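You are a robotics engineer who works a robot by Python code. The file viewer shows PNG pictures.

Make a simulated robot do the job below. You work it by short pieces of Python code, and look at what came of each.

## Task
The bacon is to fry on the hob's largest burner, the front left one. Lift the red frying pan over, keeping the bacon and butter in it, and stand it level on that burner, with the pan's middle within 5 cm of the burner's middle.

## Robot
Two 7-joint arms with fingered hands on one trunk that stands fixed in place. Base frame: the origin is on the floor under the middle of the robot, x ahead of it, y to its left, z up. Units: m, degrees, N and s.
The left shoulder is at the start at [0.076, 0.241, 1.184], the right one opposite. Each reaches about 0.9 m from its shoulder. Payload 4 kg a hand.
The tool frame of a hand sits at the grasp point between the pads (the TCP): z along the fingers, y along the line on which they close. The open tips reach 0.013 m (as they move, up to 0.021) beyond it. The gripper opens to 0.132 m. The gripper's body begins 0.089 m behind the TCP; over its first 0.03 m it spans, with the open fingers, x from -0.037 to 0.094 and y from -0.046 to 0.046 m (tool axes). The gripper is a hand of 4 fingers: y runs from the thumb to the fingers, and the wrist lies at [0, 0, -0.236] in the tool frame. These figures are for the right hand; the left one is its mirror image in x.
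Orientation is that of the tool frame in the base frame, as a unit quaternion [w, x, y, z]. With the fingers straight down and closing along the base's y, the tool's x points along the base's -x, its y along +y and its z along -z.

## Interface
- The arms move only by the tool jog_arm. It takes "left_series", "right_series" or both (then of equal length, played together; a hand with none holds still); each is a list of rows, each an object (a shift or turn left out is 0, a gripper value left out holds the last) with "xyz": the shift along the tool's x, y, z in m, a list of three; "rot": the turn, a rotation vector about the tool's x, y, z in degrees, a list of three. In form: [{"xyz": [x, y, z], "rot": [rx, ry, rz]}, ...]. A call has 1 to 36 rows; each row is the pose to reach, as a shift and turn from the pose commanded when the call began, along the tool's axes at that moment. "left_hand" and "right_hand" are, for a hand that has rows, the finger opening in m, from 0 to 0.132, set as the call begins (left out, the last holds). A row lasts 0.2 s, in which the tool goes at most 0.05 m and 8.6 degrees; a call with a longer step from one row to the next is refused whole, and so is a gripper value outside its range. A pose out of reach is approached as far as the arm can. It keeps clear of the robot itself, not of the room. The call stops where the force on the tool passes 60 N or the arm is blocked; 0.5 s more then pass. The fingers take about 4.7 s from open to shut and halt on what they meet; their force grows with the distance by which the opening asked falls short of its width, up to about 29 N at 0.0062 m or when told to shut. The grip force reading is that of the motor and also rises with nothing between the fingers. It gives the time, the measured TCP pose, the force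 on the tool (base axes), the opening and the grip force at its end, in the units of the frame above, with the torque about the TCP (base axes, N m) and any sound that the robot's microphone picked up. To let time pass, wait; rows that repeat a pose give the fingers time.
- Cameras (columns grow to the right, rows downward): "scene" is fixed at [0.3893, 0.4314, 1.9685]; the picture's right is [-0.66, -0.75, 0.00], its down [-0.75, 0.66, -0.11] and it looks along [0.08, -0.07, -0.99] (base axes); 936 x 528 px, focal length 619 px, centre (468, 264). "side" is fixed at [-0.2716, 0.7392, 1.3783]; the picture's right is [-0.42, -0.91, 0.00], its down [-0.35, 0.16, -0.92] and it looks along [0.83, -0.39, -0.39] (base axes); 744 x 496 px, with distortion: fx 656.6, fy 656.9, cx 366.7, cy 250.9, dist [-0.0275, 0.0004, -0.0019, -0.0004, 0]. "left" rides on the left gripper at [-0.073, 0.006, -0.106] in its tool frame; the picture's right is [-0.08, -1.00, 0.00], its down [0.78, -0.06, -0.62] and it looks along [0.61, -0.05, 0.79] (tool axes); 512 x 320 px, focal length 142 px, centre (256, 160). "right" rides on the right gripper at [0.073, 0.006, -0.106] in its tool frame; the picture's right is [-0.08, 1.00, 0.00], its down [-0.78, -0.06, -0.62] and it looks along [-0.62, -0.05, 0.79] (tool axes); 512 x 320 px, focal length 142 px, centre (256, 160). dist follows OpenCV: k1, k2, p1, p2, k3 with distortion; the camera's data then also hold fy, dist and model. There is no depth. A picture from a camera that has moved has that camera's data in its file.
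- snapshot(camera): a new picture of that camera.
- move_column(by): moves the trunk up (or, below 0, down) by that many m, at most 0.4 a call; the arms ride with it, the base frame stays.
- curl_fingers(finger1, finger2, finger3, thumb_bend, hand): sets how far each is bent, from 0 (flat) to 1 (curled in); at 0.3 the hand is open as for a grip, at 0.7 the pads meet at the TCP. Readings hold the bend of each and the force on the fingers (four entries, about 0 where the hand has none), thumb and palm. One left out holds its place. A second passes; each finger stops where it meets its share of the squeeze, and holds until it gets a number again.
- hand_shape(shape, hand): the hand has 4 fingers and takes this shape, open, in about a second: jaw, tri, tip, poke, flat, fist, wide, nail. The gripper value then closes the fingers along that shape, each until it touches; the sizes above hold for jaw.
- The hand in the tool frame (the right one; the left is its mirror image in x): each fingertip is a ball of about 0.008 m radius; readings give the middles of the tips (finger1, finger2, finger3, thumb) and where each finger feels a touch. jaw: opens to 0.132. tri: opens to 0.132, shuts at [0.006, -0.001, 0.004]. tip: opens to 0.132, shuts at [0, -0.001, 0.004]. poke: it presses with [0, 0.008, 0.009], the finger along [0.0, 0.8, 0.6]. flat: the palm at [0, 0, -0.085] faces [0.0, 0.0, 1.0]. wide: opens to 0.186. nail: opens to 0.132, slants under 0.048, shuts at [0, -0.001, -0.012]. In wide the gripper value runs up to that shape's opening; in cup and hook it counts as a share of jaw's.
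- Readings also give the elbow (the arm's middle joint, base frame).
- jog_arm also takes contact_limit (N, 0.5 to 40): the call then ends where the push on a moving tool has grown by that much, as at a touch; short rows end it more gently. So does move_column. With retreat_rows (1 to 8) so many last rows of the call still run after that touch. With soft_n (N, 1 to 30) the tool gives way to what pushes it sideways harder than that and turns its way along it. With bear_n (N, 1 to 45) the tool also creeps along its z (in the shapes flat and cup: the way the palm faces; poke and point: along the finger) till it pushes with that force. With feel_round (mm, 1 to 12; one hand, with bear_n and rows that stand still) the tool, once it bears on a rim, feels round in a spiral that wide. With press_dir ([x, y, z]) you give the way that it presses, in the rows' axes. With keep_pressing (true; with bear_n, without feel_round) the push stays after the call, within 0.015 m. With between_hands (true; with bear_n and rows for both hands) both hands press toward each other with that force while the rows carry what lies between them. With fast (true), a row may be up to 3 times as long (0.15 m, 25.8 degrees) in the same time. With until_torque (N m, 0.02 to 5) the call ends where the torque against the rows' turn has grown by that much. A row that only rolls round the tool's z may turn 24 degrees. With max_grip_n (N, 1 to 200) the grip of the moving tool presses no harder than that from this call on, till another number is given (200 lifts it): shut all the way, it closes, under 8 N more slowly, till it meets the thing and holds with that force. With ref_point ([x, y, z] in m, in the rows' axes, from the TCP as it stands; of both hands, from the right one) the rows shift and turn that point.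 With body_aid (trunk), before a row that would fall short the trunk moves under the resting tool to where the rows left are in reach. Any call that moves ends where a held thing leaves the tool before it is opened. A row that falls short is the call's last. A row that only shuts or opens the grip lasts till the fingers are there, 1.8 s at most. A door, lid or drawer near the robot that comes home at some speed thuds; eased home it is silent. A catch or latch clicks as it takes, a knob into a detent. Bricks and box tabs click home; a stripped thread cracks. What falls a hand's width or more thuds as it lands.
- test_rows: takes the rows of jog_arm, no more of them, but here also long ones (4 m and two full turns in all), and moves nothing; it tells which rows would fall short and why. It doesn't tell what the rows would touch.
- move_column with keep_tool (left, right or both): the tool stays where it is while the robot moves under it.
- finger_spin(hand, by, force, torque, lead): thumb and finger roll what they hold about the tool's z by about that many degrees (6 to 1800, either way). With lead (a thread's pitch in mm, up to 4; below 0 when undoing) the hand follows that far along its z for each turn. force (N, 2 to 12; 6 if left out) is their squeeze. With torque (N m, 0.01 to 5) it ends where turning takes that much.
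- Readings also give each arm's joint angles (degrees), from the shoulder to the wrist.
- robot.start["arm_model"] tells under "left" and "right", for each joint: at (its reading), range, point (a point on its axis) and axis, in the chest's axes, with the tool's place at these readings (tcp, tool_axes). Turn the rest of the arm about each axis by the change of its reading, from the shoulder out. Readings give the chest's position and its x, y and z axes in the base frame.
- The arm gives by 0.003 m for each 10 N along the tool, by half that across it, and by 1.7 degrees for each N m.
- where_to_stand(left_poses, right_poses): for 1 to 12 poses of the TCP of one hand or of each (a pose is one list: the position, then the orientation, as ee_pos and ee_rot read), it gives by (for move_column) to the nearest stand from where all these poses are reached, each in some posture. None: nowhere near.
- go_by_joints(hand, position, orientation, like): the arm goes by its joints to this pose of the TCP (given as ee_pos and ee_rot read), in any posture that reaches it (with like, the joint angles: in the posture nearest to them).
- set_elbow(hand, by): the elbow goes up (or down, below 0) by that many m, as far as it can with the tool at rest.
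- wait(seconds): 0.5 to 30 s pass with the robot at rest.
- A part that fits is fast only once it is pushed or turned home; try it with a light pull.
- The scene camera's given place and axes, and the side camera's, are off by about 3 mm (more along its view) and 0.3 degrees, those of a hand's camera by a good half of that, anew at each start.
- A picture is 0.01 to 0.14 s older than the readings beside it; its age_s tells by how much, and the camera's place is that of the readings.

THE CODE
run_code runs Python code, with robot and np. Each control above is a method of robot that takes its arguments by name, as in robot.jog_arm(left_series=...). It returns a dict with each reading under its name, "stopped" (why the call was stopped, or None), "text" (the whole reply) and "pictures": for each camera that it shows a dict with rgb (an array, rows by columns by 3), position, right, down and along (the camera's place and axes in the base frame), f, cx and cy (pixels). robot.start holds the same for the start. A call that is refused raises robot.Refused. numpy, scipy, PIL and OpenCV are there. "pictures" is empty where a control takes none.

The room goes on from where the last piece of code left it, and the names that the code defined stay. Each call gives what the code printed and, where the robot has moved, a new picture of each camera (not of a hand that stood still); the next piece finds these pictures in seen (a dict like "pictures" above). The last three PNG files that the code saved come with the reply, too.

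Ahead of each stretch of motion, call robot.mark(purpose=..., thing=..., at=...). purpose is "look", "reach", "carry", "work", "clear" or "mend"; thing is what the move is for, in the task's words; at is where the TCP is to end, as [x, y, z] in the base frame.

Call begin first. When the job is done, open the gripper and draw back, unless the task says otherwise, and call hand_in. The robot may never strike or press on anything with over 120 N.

Request:
begin()

```text
The code runs in /workdir/runs/start0.
time_s: 0.0
left_ee_pos: [0.3602, 0.4159, 1.1558]
left_ee_rot: [0.0, 0.001, 1.0, 0.001]
left_force: [-0.5, -0.5, -1.5]
left_moment: [-0.01, 0.02, -0.03]
left_grip_width: 0.1319
left_finger_force: 0.0
left_shape: jaw
left_bend: [0.3, 0.3, 0.3, 0.3]
left_finger forces: [0.0, 0.0, 0.2, 0.0, 0.0, 0.0]
left_fingertips: [[-0.0222, 0.0745, 0.0054], [0.0003, 0.0743, 0.0055], [0.0229, 0.0738, 0.0059], [-0.0002, -0.0759, 0.004]]
left_joint angles: [169.6, -16.0, -48.8, 118.3, 25.1, -64.9, 32.1]
left_elbow: [0.1897, 0.1675, 1.5028]
right_ee_pos: [0.5018, 0.0214, 1.1874]
right_ee_rot: [0.0, 0.001, 1.0, 0.0]
right_force: [0.7, -1.0, 0.2]
right_moment: [0.0, 0.02, 0.0]
right_grip_width: 0.1319
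right_finger_force: 0.1
right_shape: jaw
right_bend: [0.3, 0.3, 0.3, 0.3]
right_finger forces: [0.0, 0.0, 0.0, 0.0, 0.0, 0.0]
right_fingertips: [[0.0227, 0.0743, 0.0043], [-0.0004, 0.0739, 0.0051], [-0.023, 0.0744, 0.0053], [0.0, -0.0749, 0.004]]
right_joint angles: [154.6, -4.4, 43.5, 76.9, -18.5, -77.5, -45.3]
right_elbow: [0.2715, -0.1943, 1.4632]
trunk travel left (down, up): [-0.198, 0.153]
chest position: [0.0557, -0.0003, 1.1856]
chest axes: [[0.9948, 0.0004, -0.1015], [-0.0004, 1.0, 0.0], [0.1015, 0.0, 0.9948]]
at 0 s; pictures: scene, right, left, side
```

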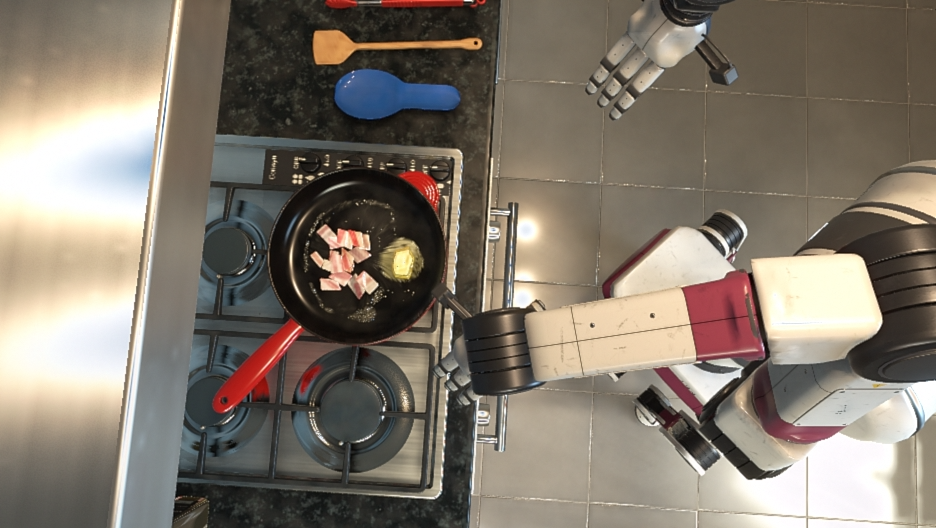

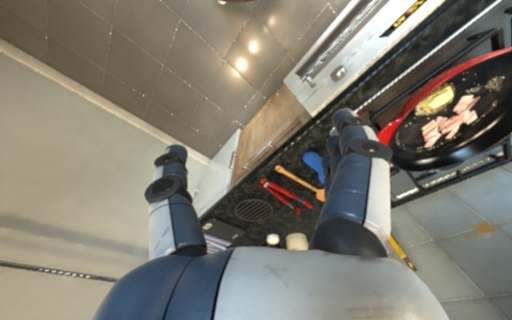

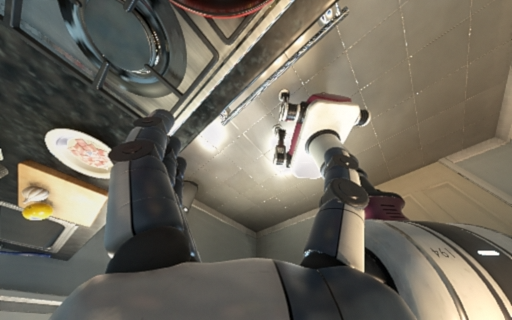

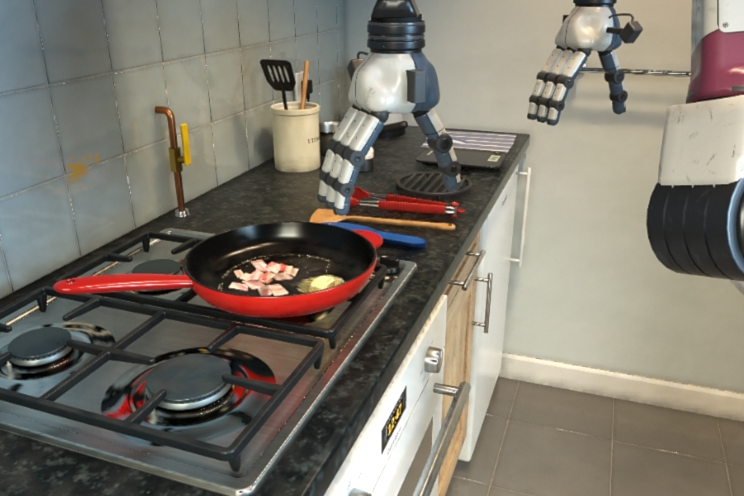

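```python
import numpy as np, cv2
from PIL import Image
S=robot.start
print(S.keys())
P=S['pictures']
for k,v in P.items():
    print(k,{kk:(vv if kk!='rgb' else vv.shape) for kk,vv in v.items()})
    Image.fromarray(v['rgb']).save(f'{k}0.png')
print(S['arm_model'])
def crop(img,x0,y0,x1,y1,s,name):
    im=Image.fromarray(img[y0:y1,x0:x1]).resize(((x1-x0)*s,(y1-y0)*s),Image.BICUBIC); im.save(name)
crop(P['scene']['rgb'],170,130,490,510,3,'a.png')
crop(P['side']['rgb'],0,190,440,496,3,'b.png')
```

```text
dict_keys(['stopped', 'text', 'time_s', 'left_ee_pos', 'left_ee_rot', 'left_force', 'left_moment', 'left_grip_width', 'left_finger_force', 'left_shape', 'left_bend', 'left_finger forces', 'left_fingertips', 'left_joint angles', 'left_elbow', 'right_ee_pos', 'right_ee_rot', 'right_force', 'right_moment', 'right_grip_width', 'right_finger_force', 'right_shape', 'right_bend', 'right_finger forces', 'right_fingertips', 'right_joint angles', 'right_elbow', 'trunk travel left (down, up)', 'chest position', 'chest axes', 'pictures', 'arm_model'])
scene {'position': array([0.3893, 0.4314, 1.9685]), 'right': array([-0.6605, -0.7508,  0.    ]), 'down': array([-0.7466,  0.6568, -0.1054]), 'along': array([ 0.0791, -0.0696, -0.9944]), 'f': 619.2, 'cx': 468.0, 'cy': 264.0, 'age_s': 0.073, 'rgb': (528, 936, 3)}
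right {'position': array([0.4291, 0.0269, 1.2933]), 'right': array([7.78e-02, 9.97e-01, 1.00e-04]), 'down': array([ 0.7843, -0.0613,  0.6174]), 'along': array([ 0.6155, -0.048 , -0.7867]), 'f': 141.6, 'cx': 256.0, 'cy': 160.0, 'age_s': 0.069, 'rgb': (320, 512, 3)}
left {'position': array([0.432, 0.42 , 1.262]), 'right': array([ 7.72e-02, -9.97e-01, -3.00e-04]), 'down': array([-0.7853, -0.061 ,  0.6161]), 'along': array([-0.6143, -0.0474, -0.7877]), 'f': 141.6, 'cx': 256.0, 'cy': 160.0, 'age_s': 0.071, 'rgb': (320, 512, 3)}
side {'position': array([-0.2716,  0.7392,  1.3783]), 'right': array([-0.4214, -0.9069,  0.    ]), 'down': array([-0.3538,  0.1644, -0.9208]), 'along': array([ 0.835 , -0.388 , -0.3901]), 'f': 656.6, 'cx': 366.7, 'cy': 250.9, 'fy': 656.9, 'dist': array([-0.0275,  0.0004, -0.0019, -0.0004,  0.    ]), 'model': 'radial', 'age_s': 0.069, 'rgb': (496, 744, 3)}
{'left': {'at': [169.6, -16.01, -48.8, 118.29, 25.14, -64.91, 32.07], 'range': [[-66.0, 170.0], [-23.0, 147.0], [-147.0, 147.0], [2.0, 144.0], [-164.0, 164.0], [-115.0, 115.0], [-172.0, 172.0]], 'point': [[0.02, 0.1702, 0.0], [0.02, 0.2412, 0.0], [0.0379, 0.2128, 0.0973], [0.1004, 0.1685, 0.3271], [0.1678, 0.2494, 0.3158], [0.2801, 0.4147, 0.2354], [0.2857, 0.4147, 0.1807]], 'axis': [[0.0, -1.0, 0.0], [-0.9836, 0.0, 0.1806], [-0.1736, 0.2758, -0.9454], [-0.7073, 0.6331, 0.3145], [-0.5212, -0.7676, 0.3731], [0.8432, -0.5307, 0.0861], [-0.1016, 0.0, 0.9948]], 'slides': [False, False, False, False, False, False, False], 'tcp': [0.3041, 0.4147, 0.0003], 'tool_axes': [[-0.9948, -0.0003, -0.1016], [-0.0003, 1.0, -0.0001], [0.1016, 0.0, -0.9948]]}, 'right': {'at': [154.63, -4.38, 43.53, 76.92, -18.49, -77.47, -45.3], 'range': [[-66.0, 170.0], [-23.0, 147.0], [-147.0, 147.0], [2.0, 144.0], [-164.0, 164.0], [-115.0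, 115.0], [-172.0, 172.0]], 'point': [[0.02, -0.1702, 0.0], [0.02, -0.2412, 0.0], [0.064, -0.2333, 0.0928], [0.1859, -0.1941, 0.2983], [0.2664, -0.127, 0.3128], [0.42, 0.0208, 0.2815], [0.4256, 0.0208, 0.2268]], 'axis': [[0.0, -1.0, 0.0], [0.9036, 0.0, -0.4285], [0.4272, 0.0764, 0.9009], [-0.646, 0.7229, 0.245], [0.7129, 0.6862, -0.145], [0.6992, -0.7113, 0.0717], [0.102, 0.0, -0.9948]], 'slides': [False, False, False, False, False, False, False], 'tcp': [0.4441, 0.0208, 0.0464], 'tool_axes': [[-0.9948, 0.0007, -0.102], [0.0007, 1.0, 0.0001], [0.102, 0.0, -0.9948]]}}
at 0 s; pictures: side0.png, a.png, b.png
```

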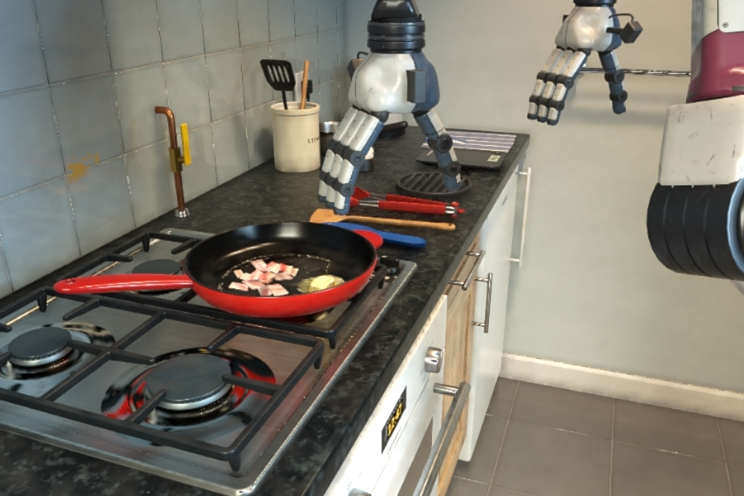

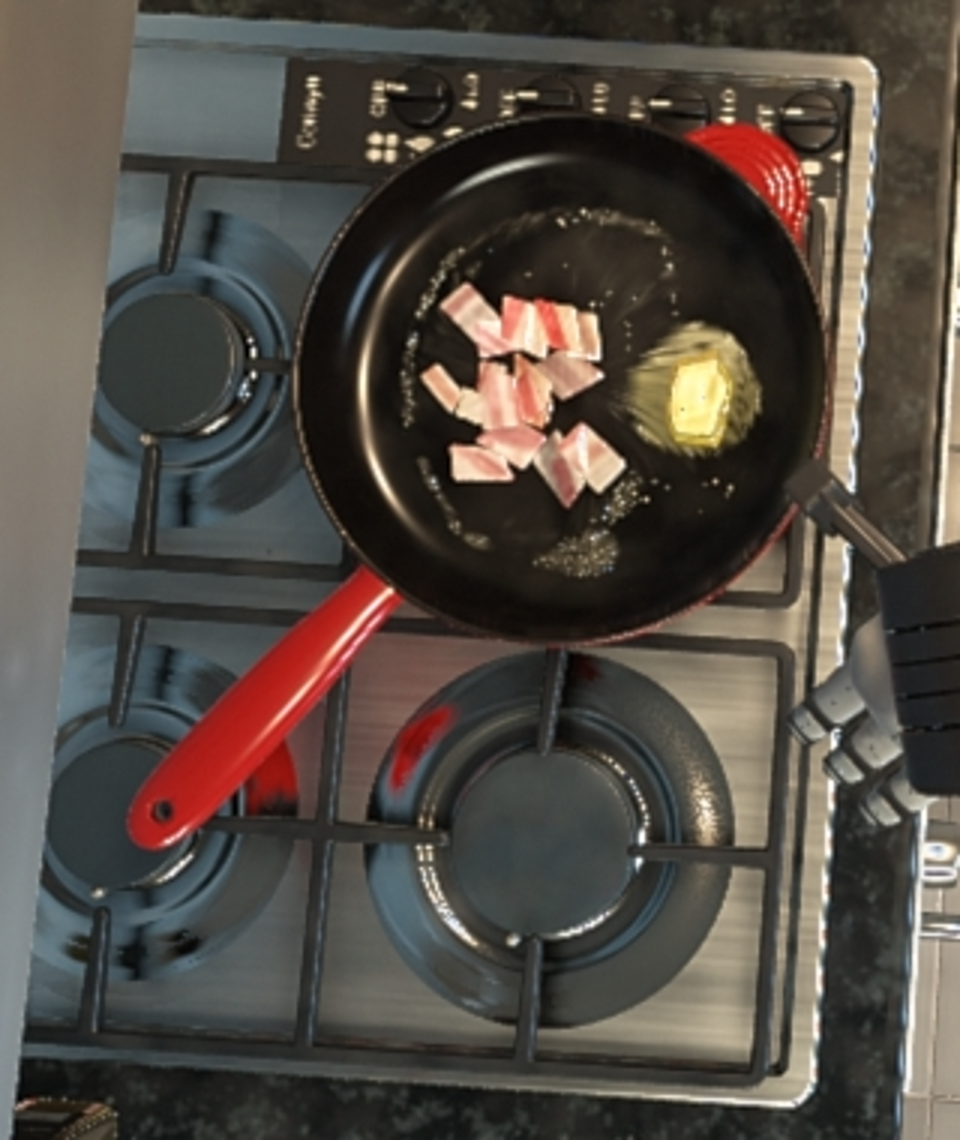

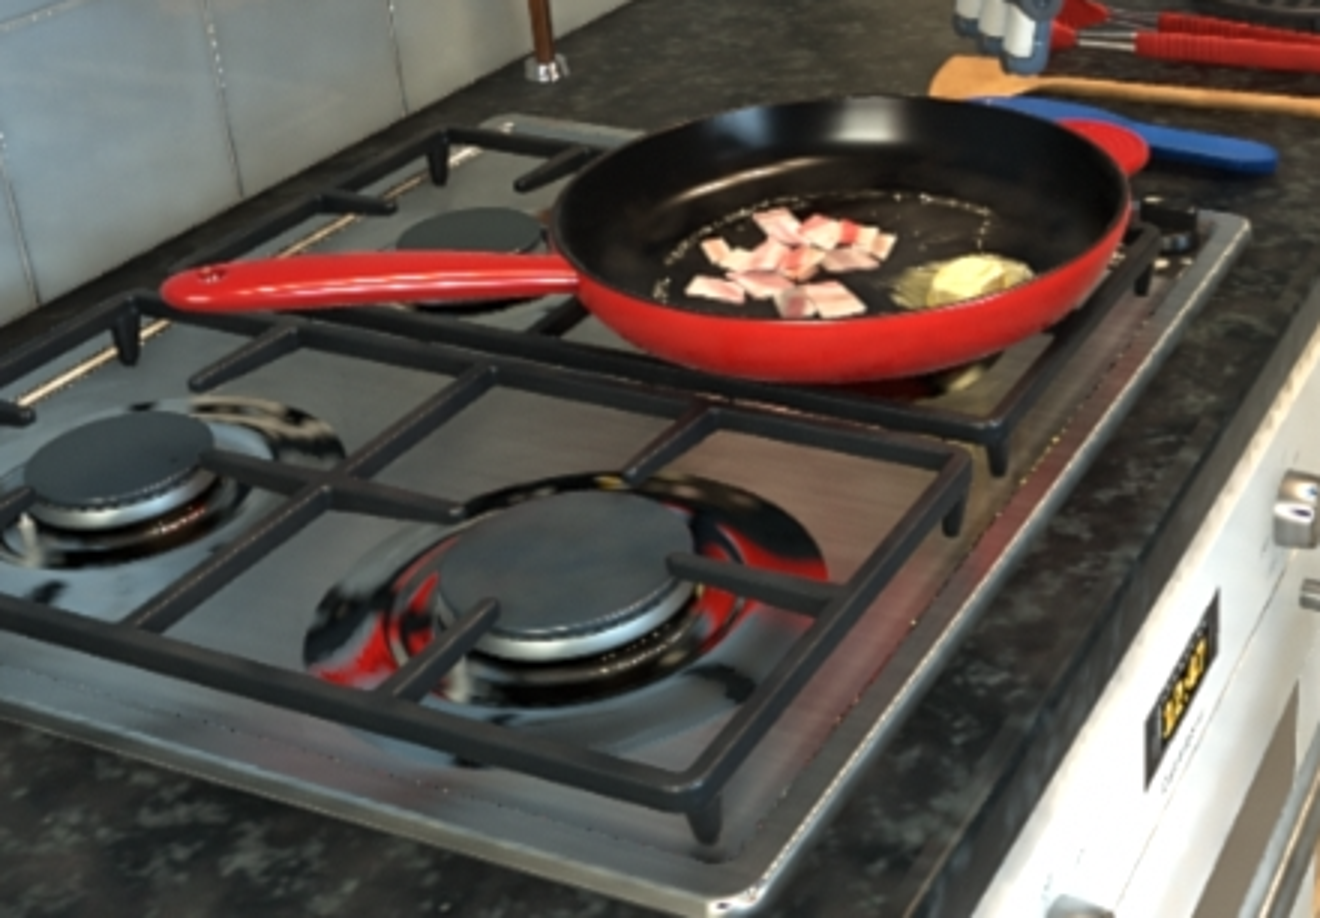

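```python
def ray(c,u,v):
    if 'dist' in c:
        K=np.array([[c['f'],0,c['cx']],[0,c.get('fy',c['f']),c['cy']],[0,0,1]])
        p=cv2.undistortPoints(np.array([[[u,v]]],float),K,np.array(c['dist']))[0,0]
    else: p=((u-c['cx'])/c['f'],(v-c['cy'])/c['f'])
    d=p[0]*np.array(c['right'])+p[1]*np.array(c['down'])+np.array(c['along'])
    return np.array(c['position']),d/np.linalg.norm(d)
def proj(c,X):
    X=np.atleast_2d(X)-np.array(c['position'])
    q=np.stack([X@c['right'],X@c['down'],X@c['along']],1)
    K=np.array([[c['f'],0,c['cx']],[0,c.get('fy',c['f']),c['cy']],[0,0,1]])
    return cv2.projectPoints(q,np.zeros(3),np.zeros(3),K,np.array(c.get('dist',np.zeros(5)),float))[0][:,0]
def tri(*rs):
    A=np.zeros((3,3));b=np.zeros(3)
    for o,d in rs:
        M=np.eye(3)-np.outer(d,d);A+=M;b+=M@o
    X=np.linalg.solve(A,b)
    return X,[np.linalg.norm(np.cross(X-o,d)) for o,d in rs]
def onz(c,u,v,z):
    o,d=ray(c,u,v);return o+d*(z-o[2])/d[2]
np.set_printoptions(precision=4,suppress=True)
sc,sd=P['scene'],P['side']
A=lambda x,y:(170+(x+.5)/3-.5,130+(y+.5)/3-.5)
B=lambda x,y:((x+.5)/3-.5,190+(y+.5)/3-.5)
pts={'hole':((161,810),(212,273)),'cap':((545,843),(567,562)),'ftip_front':((632,851),(672,560)),'ftip_left':((533,938),(492,602)),'ftip_back':((447,838),(462,510)),'ftip_right':((545,750),(629,473)),
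'cross':((325,830),(325,483)),'cornerFL':((762,1075),(700,785)),'cornerFR':((787,650),(960,452)),'capBL':((122,815),(118,457)),'hroot':((380,588),(578,272)),'helper':((780,150),(1130,135))}
for k,(a,b) in pts.items():
    print(k,*tri(ray(sc,*A(*a)),ray(sd,*B(*b))))
crop(P['scene']['rgb'],200,300,330,430,8,'a.png')
crop(P['side']['rgb'],40,250,220,320,8,'b.png')
```

```text
hole [0.5515 0.7691 1.0279] [np.float64(0.004952252202969252), np.float64(0.004952252202969336)]
cap [0.4153 0.6576 0.9374] [np.float64(0.0038858941010794555), np.float64(0.00388589410107962)]
ftip_front [0.3808 0.6227 0.9495] [np.float64(0.003760452610412473), np.float64(0.003760452610412442)]
ftip_left [0.3811 0.6912 0.95  ] [np.float64(0.004431549105970147), np.float64(0.004431549105970304)]
ftip_back [0.4517 0.6919 0.9497] [np.float64(0.004614482774738472), np.float64(0.0046144827747383885)]
ftip_right [0.4527 0.6234 0.9489] [np.float64(0.003723580576419111), np.float64(0.0037235805764190256)]
cross [0.4988 0.7397 0.9482] [np.float64(0.00381559754977473), np.float64(0.003815597549775002)]
cornerFL [0.2466 0.6461 0.951 ] [np.float64(0.003907343636620638), np.float64(0.003907343636620628)]
cornerFR [0.407  0.4916 0.9506] [np.float64(0.0019113421196725606), np.float64(0.0019113421196724982)]
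capBL [0.5795 0.8207 0.937 ] [np.float64(0.00418055017537489), np.float64(0.004180550175375143)]
hroot [0.5695 0.6215 0.9914] [np.float64(0.008331556513790488), np.float64(0.008331556513790379)]
helper [0.6087 0.3166 0.9928] [np.float64(0.0030619814521417954), np.float64(0.0030619814521419143)]
at 0 s; pictures: a.png, b.png
```

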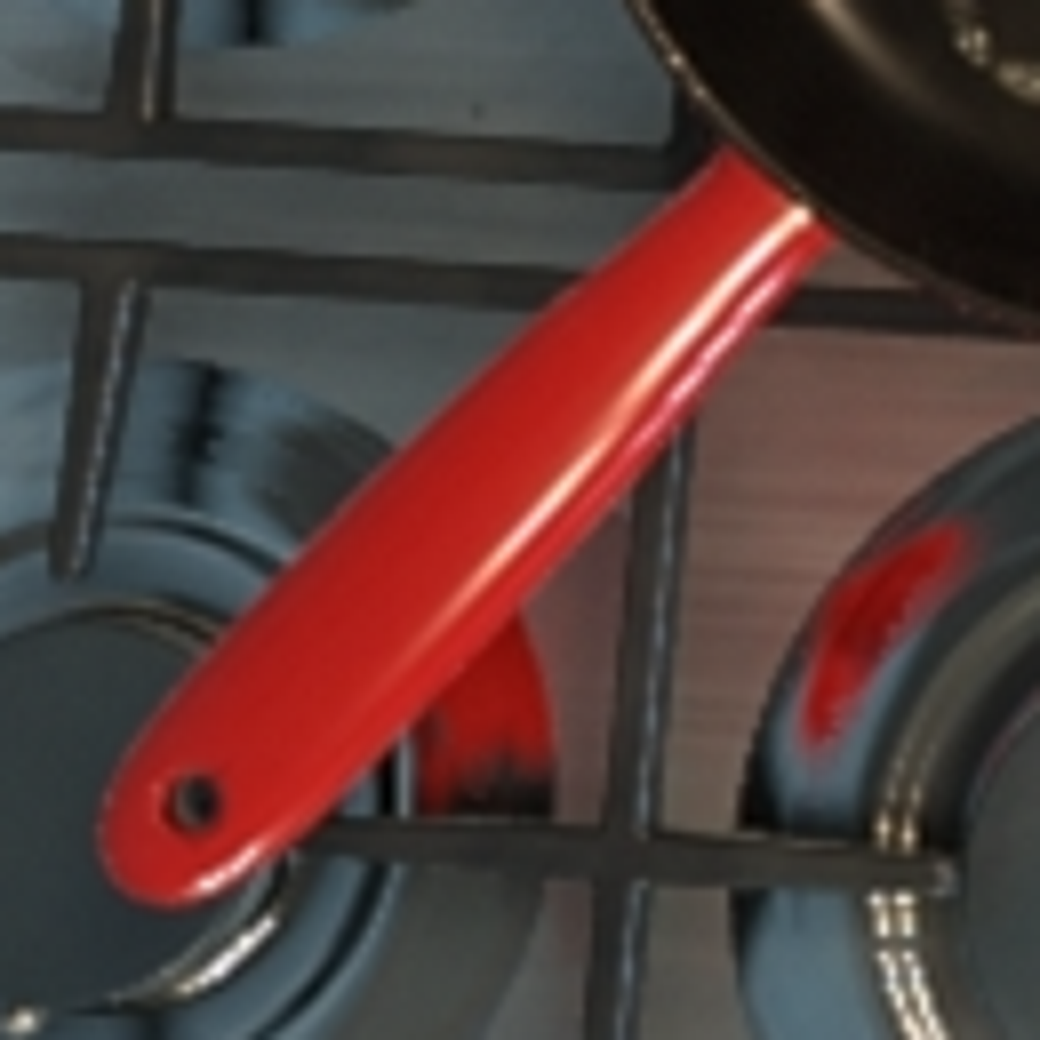

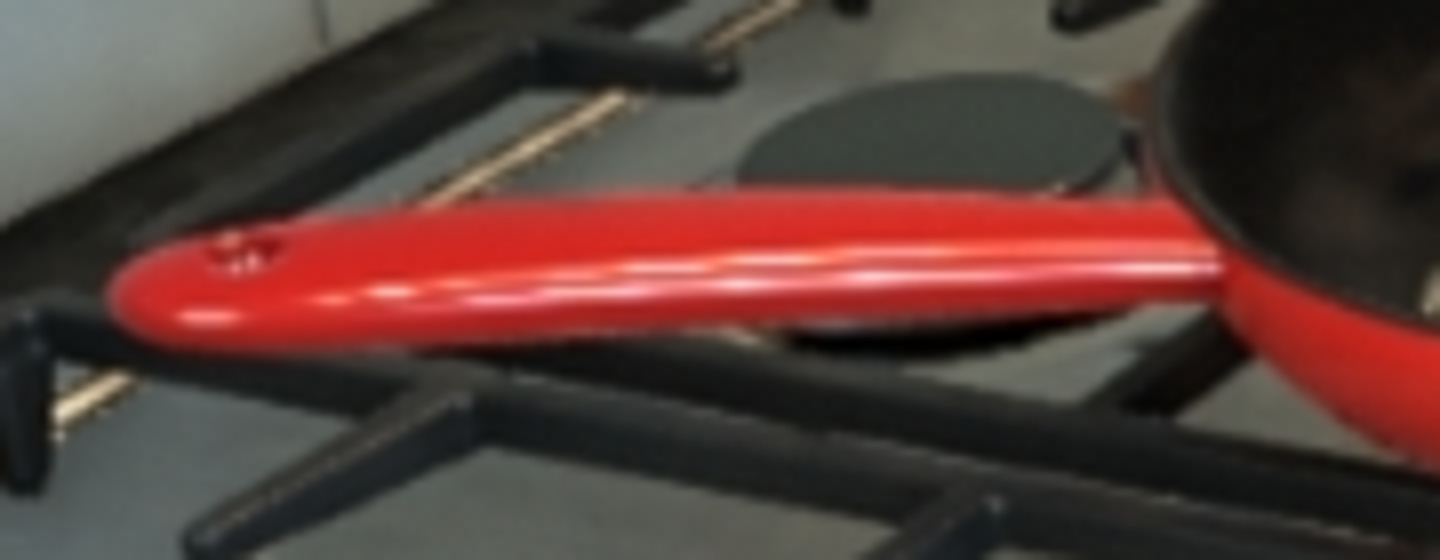

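```python
from scipy.spatial.transform import Rotation as Rot
from PIL import ImageDraw
def q2R(q): return Rot.from_quat([q[1],q[2],q[3],q[0]]).as_matrix()
def R2q(R):
    q=Rot.from_matrix(R).as_quat(); return [q[3],q[0],q[1],q[2]]
def tips(S,h): return np.array(S[h+'_ee_pos'])+np.array(S[h+'_fingertips'])@q2R(S[h+'_ee_rot']).T
def view(c,box,s,name,X=None,gain=1.0,r=3):
    x0,y0,x1,y1=box
    a=(255*(c['rgb'][y0:y1,x0:x1]/255.)**(1/gain)).astype(np.uint8)
    im=Image.fromarray(a).resize(((x1-x0)*s,(y1-y0)*s),Image.BICUBIC)
    if X is not None:
        d=ImageDraw.Draw(im)
        for u,v in proj(c,np.array(X)):
            u=(u-x0+.5)*s-.5;v=(v-y0+.5)*s-.5
            d.ellipse([u-r,v-r,u+r,v+r],outline=(0,255,0))
    if name: im.save(name)
    return im
T=np.vstack([tips(S,'left'),tips(S,'right')])
view(sd,(300,0,660,250),4,'a.png',T,1.3)
i1=view(sc,(570,20,690,130),6,None,T,1.3);i2=view(sc,(410,320,530,430),6,None,T,1.3)
im=Image.new('RGB',(1440,660));im.paste(i1,(0,0));im.paste(i2,(720,0));im.save('b.png')
i1=view(sc,(380,145,470,235),7,None,None,1.3);i2=view(sd,(335,210,425,300),7,None,None,1.3);i3=view(P['right'],(350,80,440,170),7,None,None,1.3)
im=Image.new('RGB',(1890,630));im.paste(i1,(0,0));im.paste(i2,(630,0));im.paste(i3,(1260,0));im.save('c.png')
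```

```text
at 0 s; pictures: a.png, b.png, c.png
```

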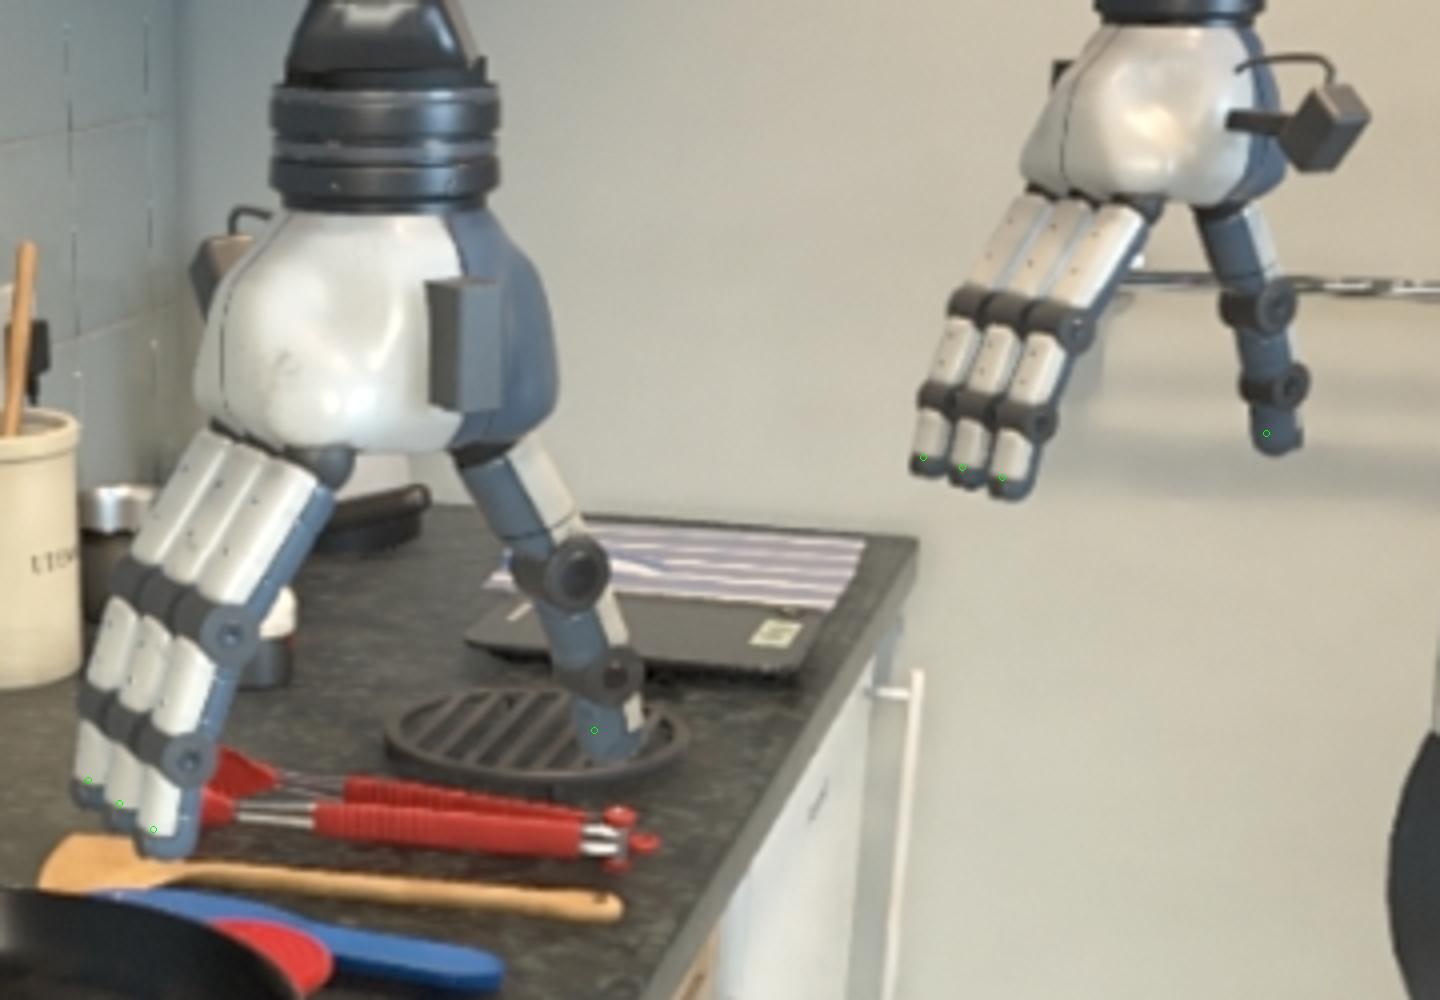

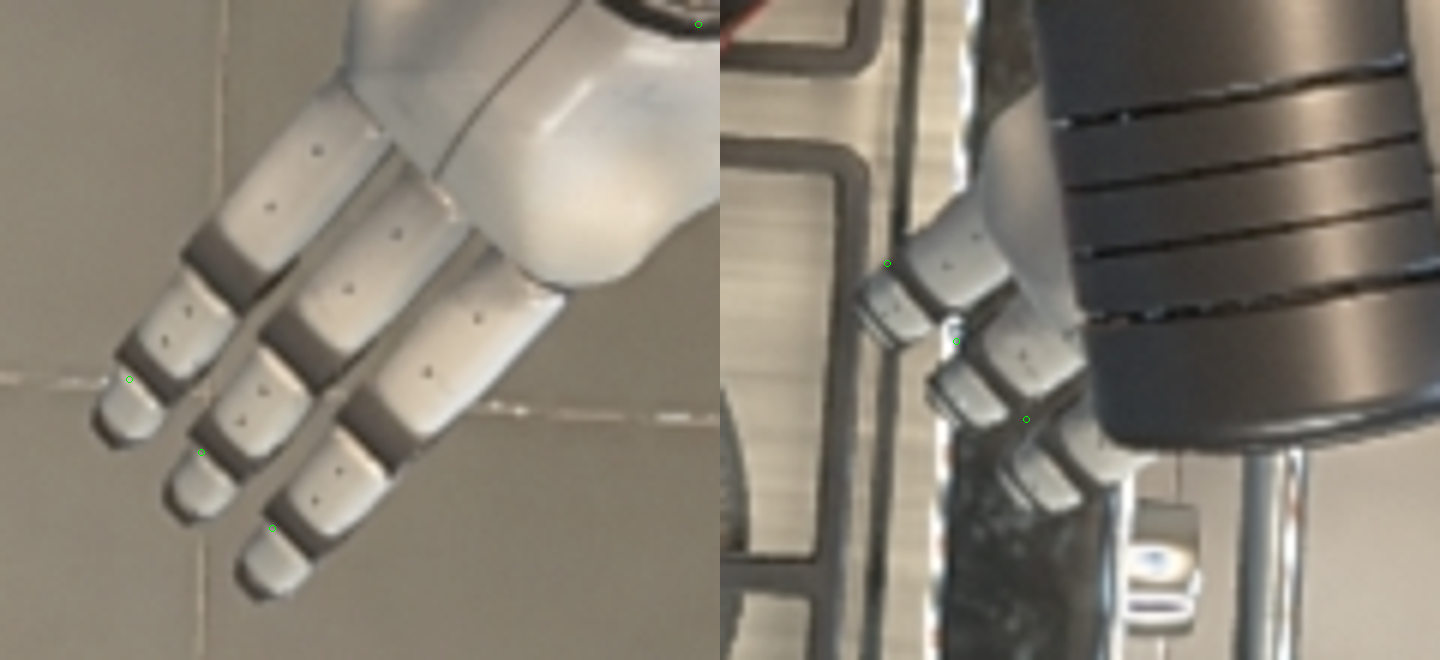

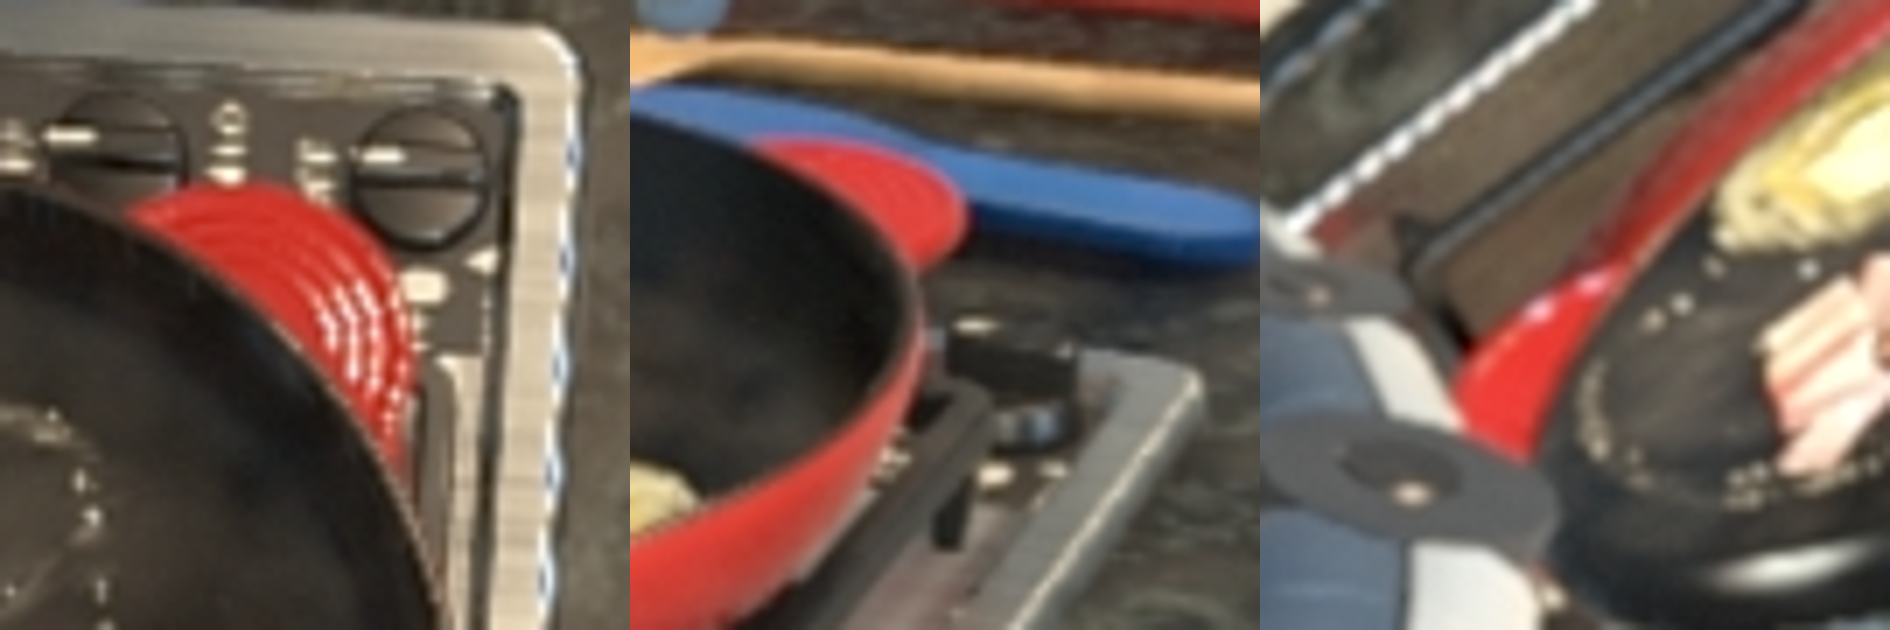

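```python
X0={k:tri(ray(sc,*A(*a)),ray(sd,*B(*b)))[0] for k,(a,b) in pts.items()}
view(P['left'],(0,0,360,240),4,'a.png',list(X0.values())[:10],1.3)
view(P['right'],(240,0,512,260),5,'b.png',list(X0.values()),1.3)
view(sc,(100,0,530,200),3,'c.png',None,1.2)
```

```text
at 0 s; pictures: a.png, b.png, c.png
```

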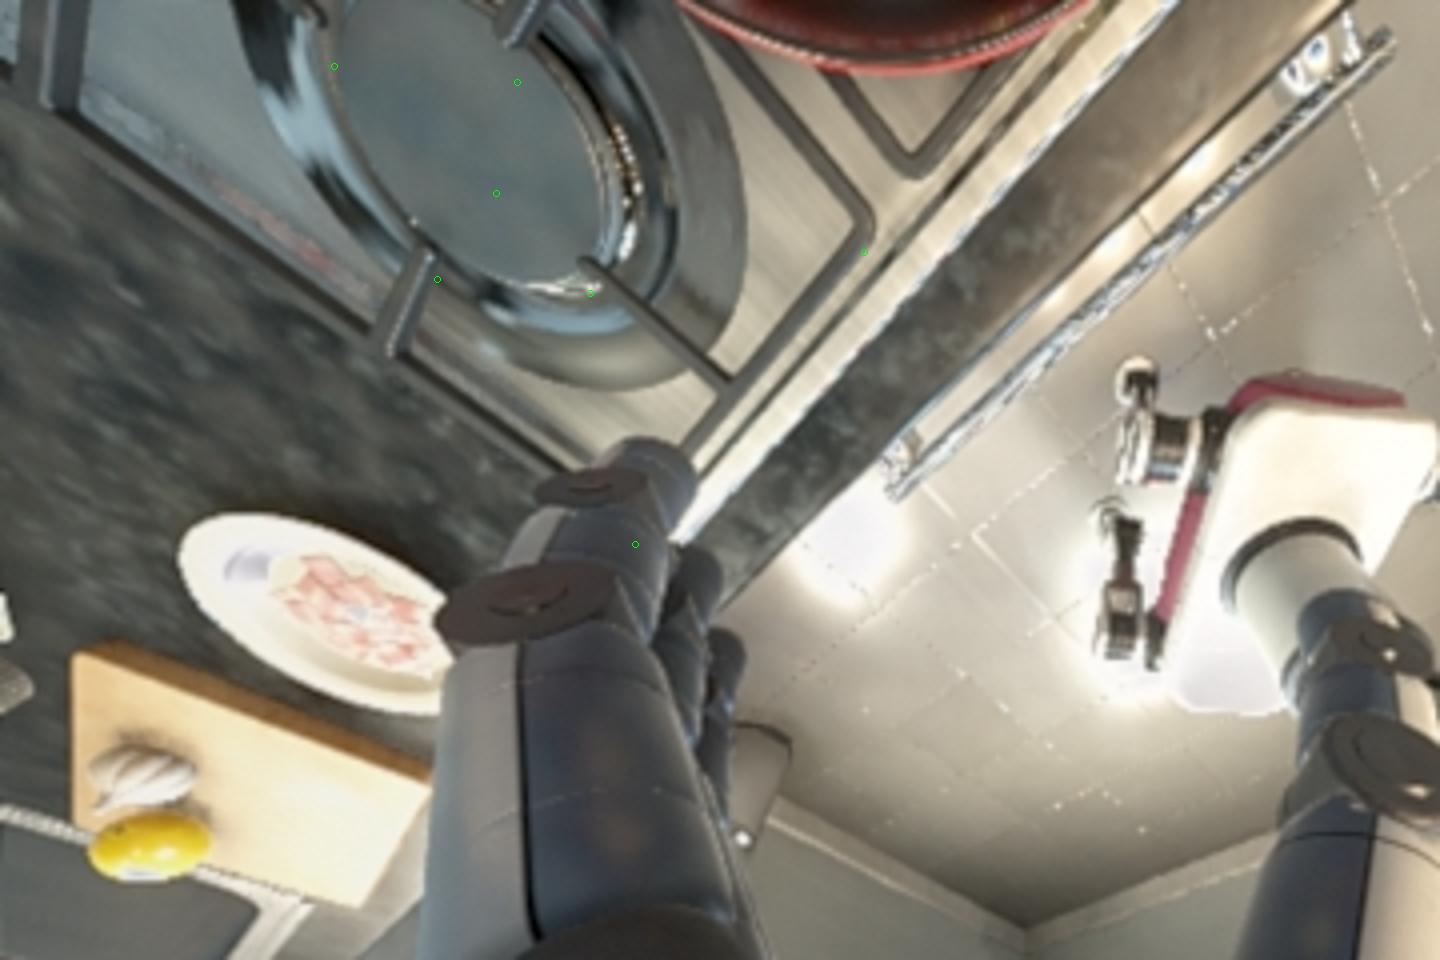

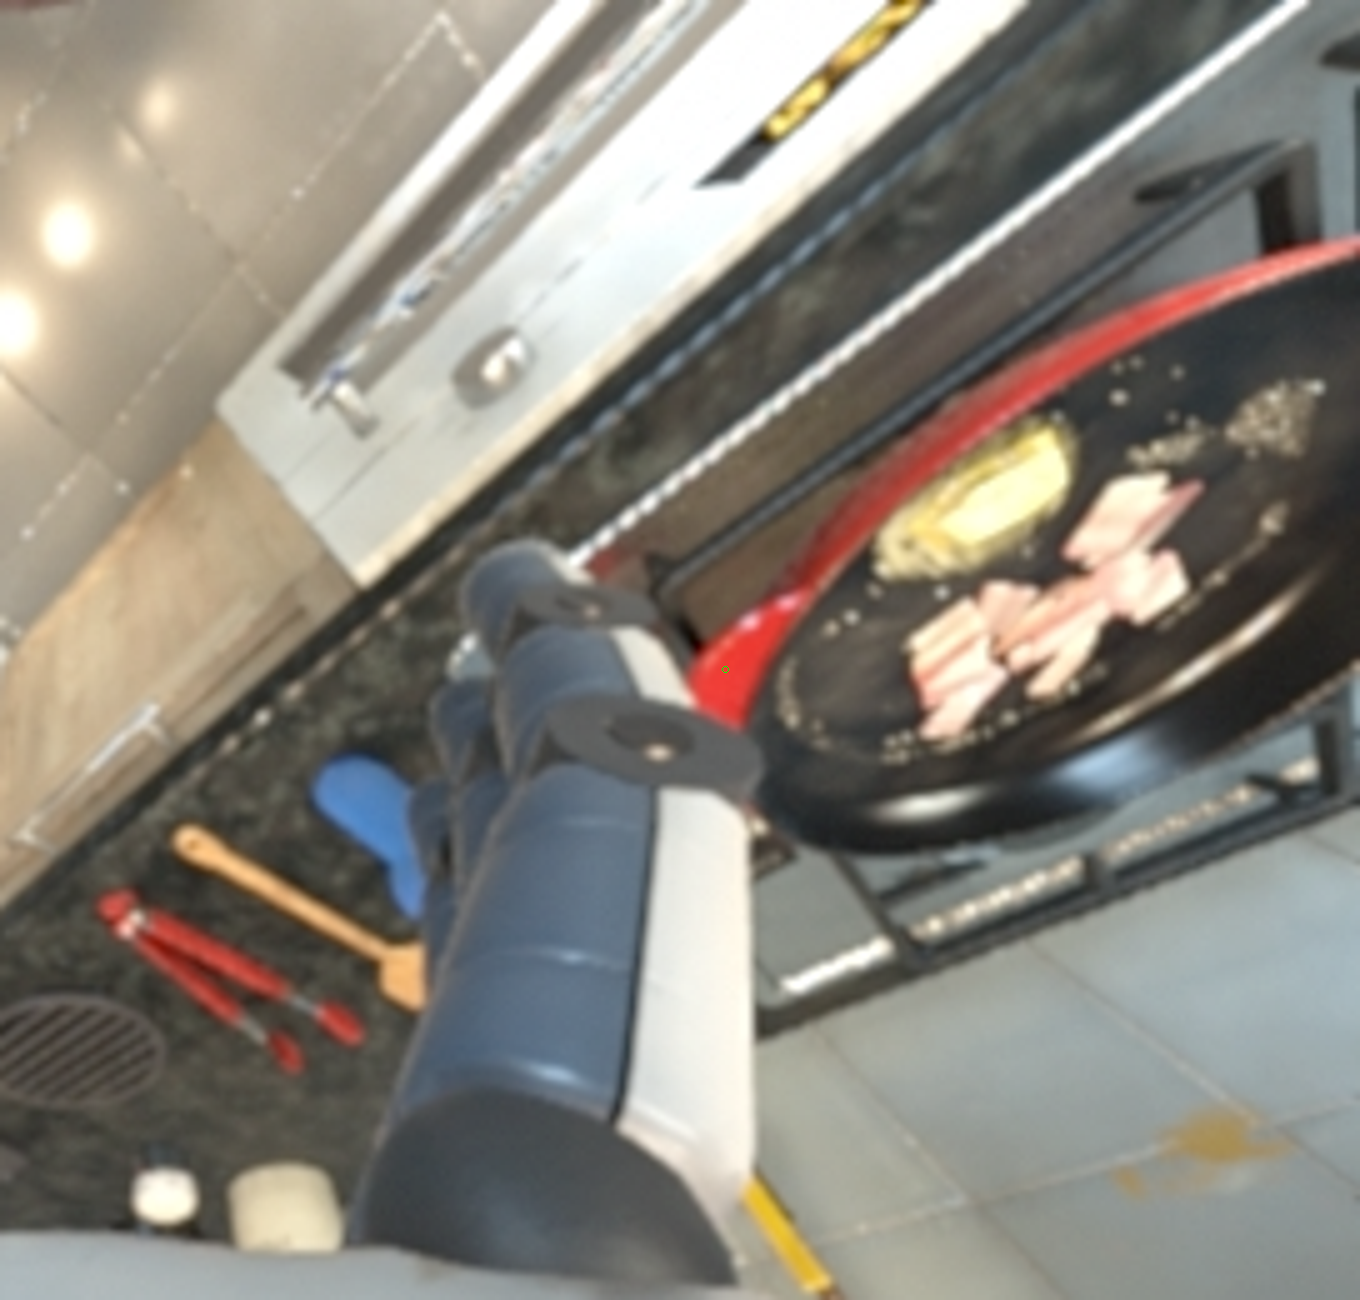

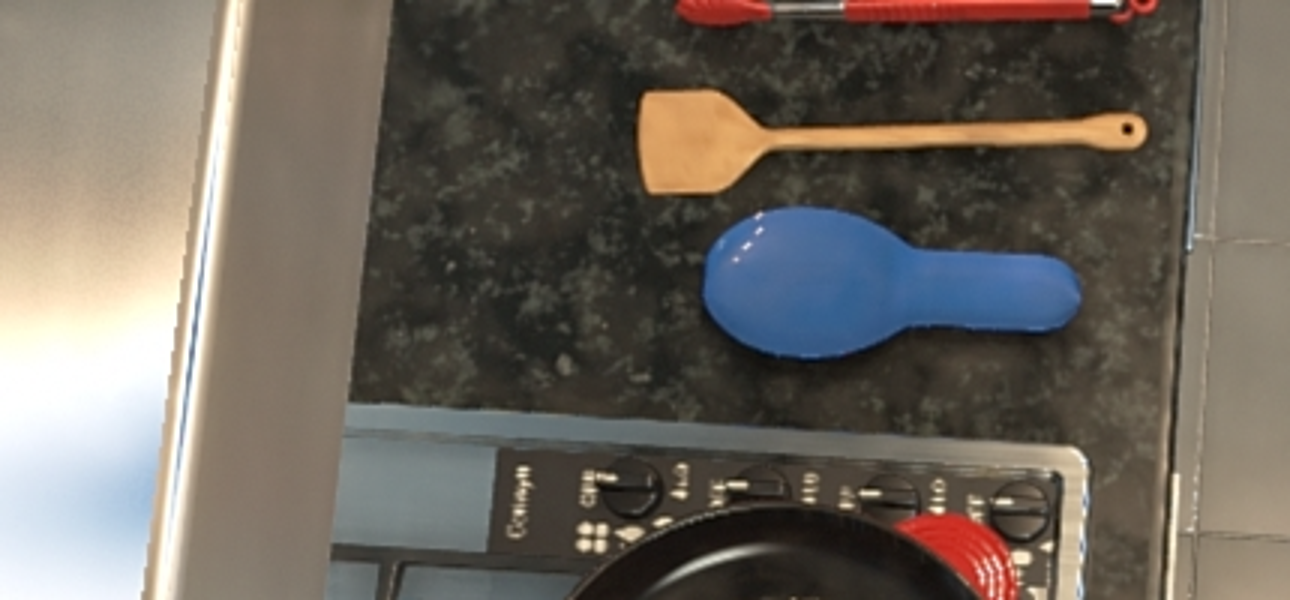

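```python
from scipy.optimize import least_squares
def C(x0,y0,s): return lambda x,y:(x0+(x+.5)/s-.5,y0+(y+.5)/s-.5)
L=C(0,0,4);Rr=C(240,0,5);S4=C(300,0,4);S6=C(570,20,6);S3=C(100,0,3)
obs={k:{'scene':A(*a),'side':B(*b)} for k,(a,b) in pts.items() if k not in('hroot','helper')}
obs['ftip_front']['left']=L(588,263);obs['ftip_left']['left']=L(430,254);obs['ftip_right']['left']=L(512,42);obs['ftip_back']['left']=L(322,20);obs['cornerFR']['left']=L(866,220)
obs['T_front']={'scene':A(774,858),'side':B(845,592),'left':L(735,388)}
obs['T_left']={'scene':A(524,1062),'side':B(378,697),'left':L(393,357)}
obs['T_mid']={'scene':A(303,1046),'side':B(125,628),'left':L(58,108)}
obs['c2']={'scene':A(790,598),'side':B(997,420),'left':L(913,168),'right':Rr(1300,150)}
obs['c3']={'scene':A(818,205),'side':B(1150,228),'right':Rr(664,580)}
obs['spat']={'scene':S3(1127,129),'side':S4(598,899),'right':Rr(190,843)}
obs['bacon1']={'scene':A(568,507),'right':Rr(1201,483)}
obs['bacon2']={'scene':A(468,283),'side':B(785,208),'right':Rr(924,736)}
fixed=[('side',T[2],S4(167,831)),('side',T[3],S4(608,732)),('side',T[4],S4(1011,479)),('side',T[7],S4(1275,433)),
('scene',T[6],S6(127,412)),('scene',T[5],S6(198,487)),('scene',T[4],S6(271,564))]
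for c,X,u in fixed: print(c,proj(P[c],X)[0],u)
names=['scene','side','left','right']
def adj(c,p):
    M=np.stack([c['right'],c['down'],c['along']],1)
    M2=M@Rot.from_rotvec(np.radians(p[3:])).as_matrix()
    d=dict(c);d['position']=np.array(c['position'])+M@p[:3];d['right'],d['down'],d['along']=M2.T
    return d
keys=list(obs)
def res(x):
    cams={n:adj(P[n],x[6*i:6*i+6]) for i,n in enumerate(names)}
    r=[]
    for i,n in enumerate(names):
        s=1 if i<2 else .6
        r+=list(x[6*i:6*i+6]/(s*np.array([.003,.003,.005,.3,.3,.3])))
    for j,k in enumerate(keys):
        X=x[24+3*j:27+3*j]
        for n,u in obs[k].items(): r+=list((proj(cams[n],X)[0]-u)/0.8)
    for n,X,u in fixed: r+=list((proj(cams[n],X)[0]-u)/0.8)
    r.append((proj(cams['scene'],T[0])[0]-C(410,320,6)(160,320))@np.array([.63,.78])/0.8)
    return np.array(r)
x0=np.concatenate([np.zeros(24)]+[tri(*[ray(P[n],*u) for n,u in obs[k].items()])[0] for k in keys])
o=least_squares(res,x0,loss='soft_l1',x_scale=np.r_[np.tile([.003]*3+[.3]*3,4),np.full(3*len(keys),.003)])
print(o.x[:24].reshape(4,6)); print(np.round(o.fun[24:],1))
CAL={n:o.x[6*i:6*i+6] for i,n in enumerate(names)}
Q={n:adj(P[n],CAL[n]) for n in names}
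XX={k:o.x[24+3*j:27+3*j] for j,k in enumerate(keys)}
for k in keys: print(k,XX[k])
```

```text
side [337.9178 207.0723] (341.375, 207.375)
side [448.226  182.3224] (451.625, 182.625)
side [550.2671 118.9456] (552.375, 119.375)
side [616.1914 108.1054] (618.375, 107.875)
scene [591.2252  82.781 ] (590.75, 88.25)
scene [603.1345  94.9363] (602.5833333333334, 100.75)
scene [614.9626 107.7022] (614.75, 113.58333333333333)
[[ 0.0005 -0.0015  0.0013  0.4729 -0.0707  0.1894]
 [-0.0033 -0.0004 -0.0012 -0.0104 -0.0336  0.0587]
 [ 0.001   0.0008  0.0016 -0.0817 -0.0848  0.0997]
 [ 0.0002  0.0005  0.0009 -0.0731 -0.0012 -0.0525]]
[ 0.4 -0.2 -0.4 -0.1 -0.   0.   0.   0.   0.  -0.1 -0.2 -0.1  0.2  0.1
  0.6  0.6 -0.6 -0.4  0.8 -0.7 -0.3 -0.7 -0.9 -0.5  0.6  0.5 -0.2  0.1
 -0.1 -0.1  0.2  0.  -0.5  0.3  0.5  0.1  0.6 -0.2 -0.3 -0.  -1.3  0.4
  0.6 -0.   0.2  0.  -0.5  0.3  0.5  0.1 -1.  -0.6  0.5  0.2 -0.6  1.
  0.3  0.8  0.8  0.3 -1.4 -1.2  1.1 -0.5 -0.1  0.4 -0.7  0.1  0.3 -0.3
 -2.  -0.4  0.3  0.2 -0.3 -0.6 -0.2  0.2  1.   0.5  0.6  3.1  0.1 -0.1
  0.1  0.3  0.5  0.5  0.   0.1 -0.   0.1 -0.2  0.1  0.  -0.3 -0.2 -0.4
  0.1  0.1 -0.5 -0.1  0.3 -0.4 -0.1  0.3  0.3  0.6  0.5  0.   0.1 -0.1
 -1.2]
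hole [0.5618 0.7691 1.0231]
cap [0.4256 0.6566 0.9307]
ftip_front [0.3908 0.6213 0.943 ]
ftip_left [0.3902 0.6907 0.9442]
ftip_back [0.4632 0.6915 0.9434]
ftip_right [0.463  0.6221 0.943 ]
cross [0.5097 0.7397 0.9419]
cornerFL [0.2558 0.6449 0.9434]
cornerFR [0.4171 0.4894 0.9447]
capBL [0.591  0.8214 0.9305]
T_front [0.3386 0.5667 0.9447]
T_left [0.3444 0.7358 0.9458]
T_mid [0.4293 0.8178 0.9436]
c2 [0.4365 0.4674 0.9454]
c3 [0.5913 0.3122 0.9442]
spat [0.7694 0.0788 0.9172]
bacon1 [0.5539 0.5261 0.9511]
bacon2 [0.6853 0.4873 0.9522]
at 0 s; pictures: none, as the robot has not moved
```

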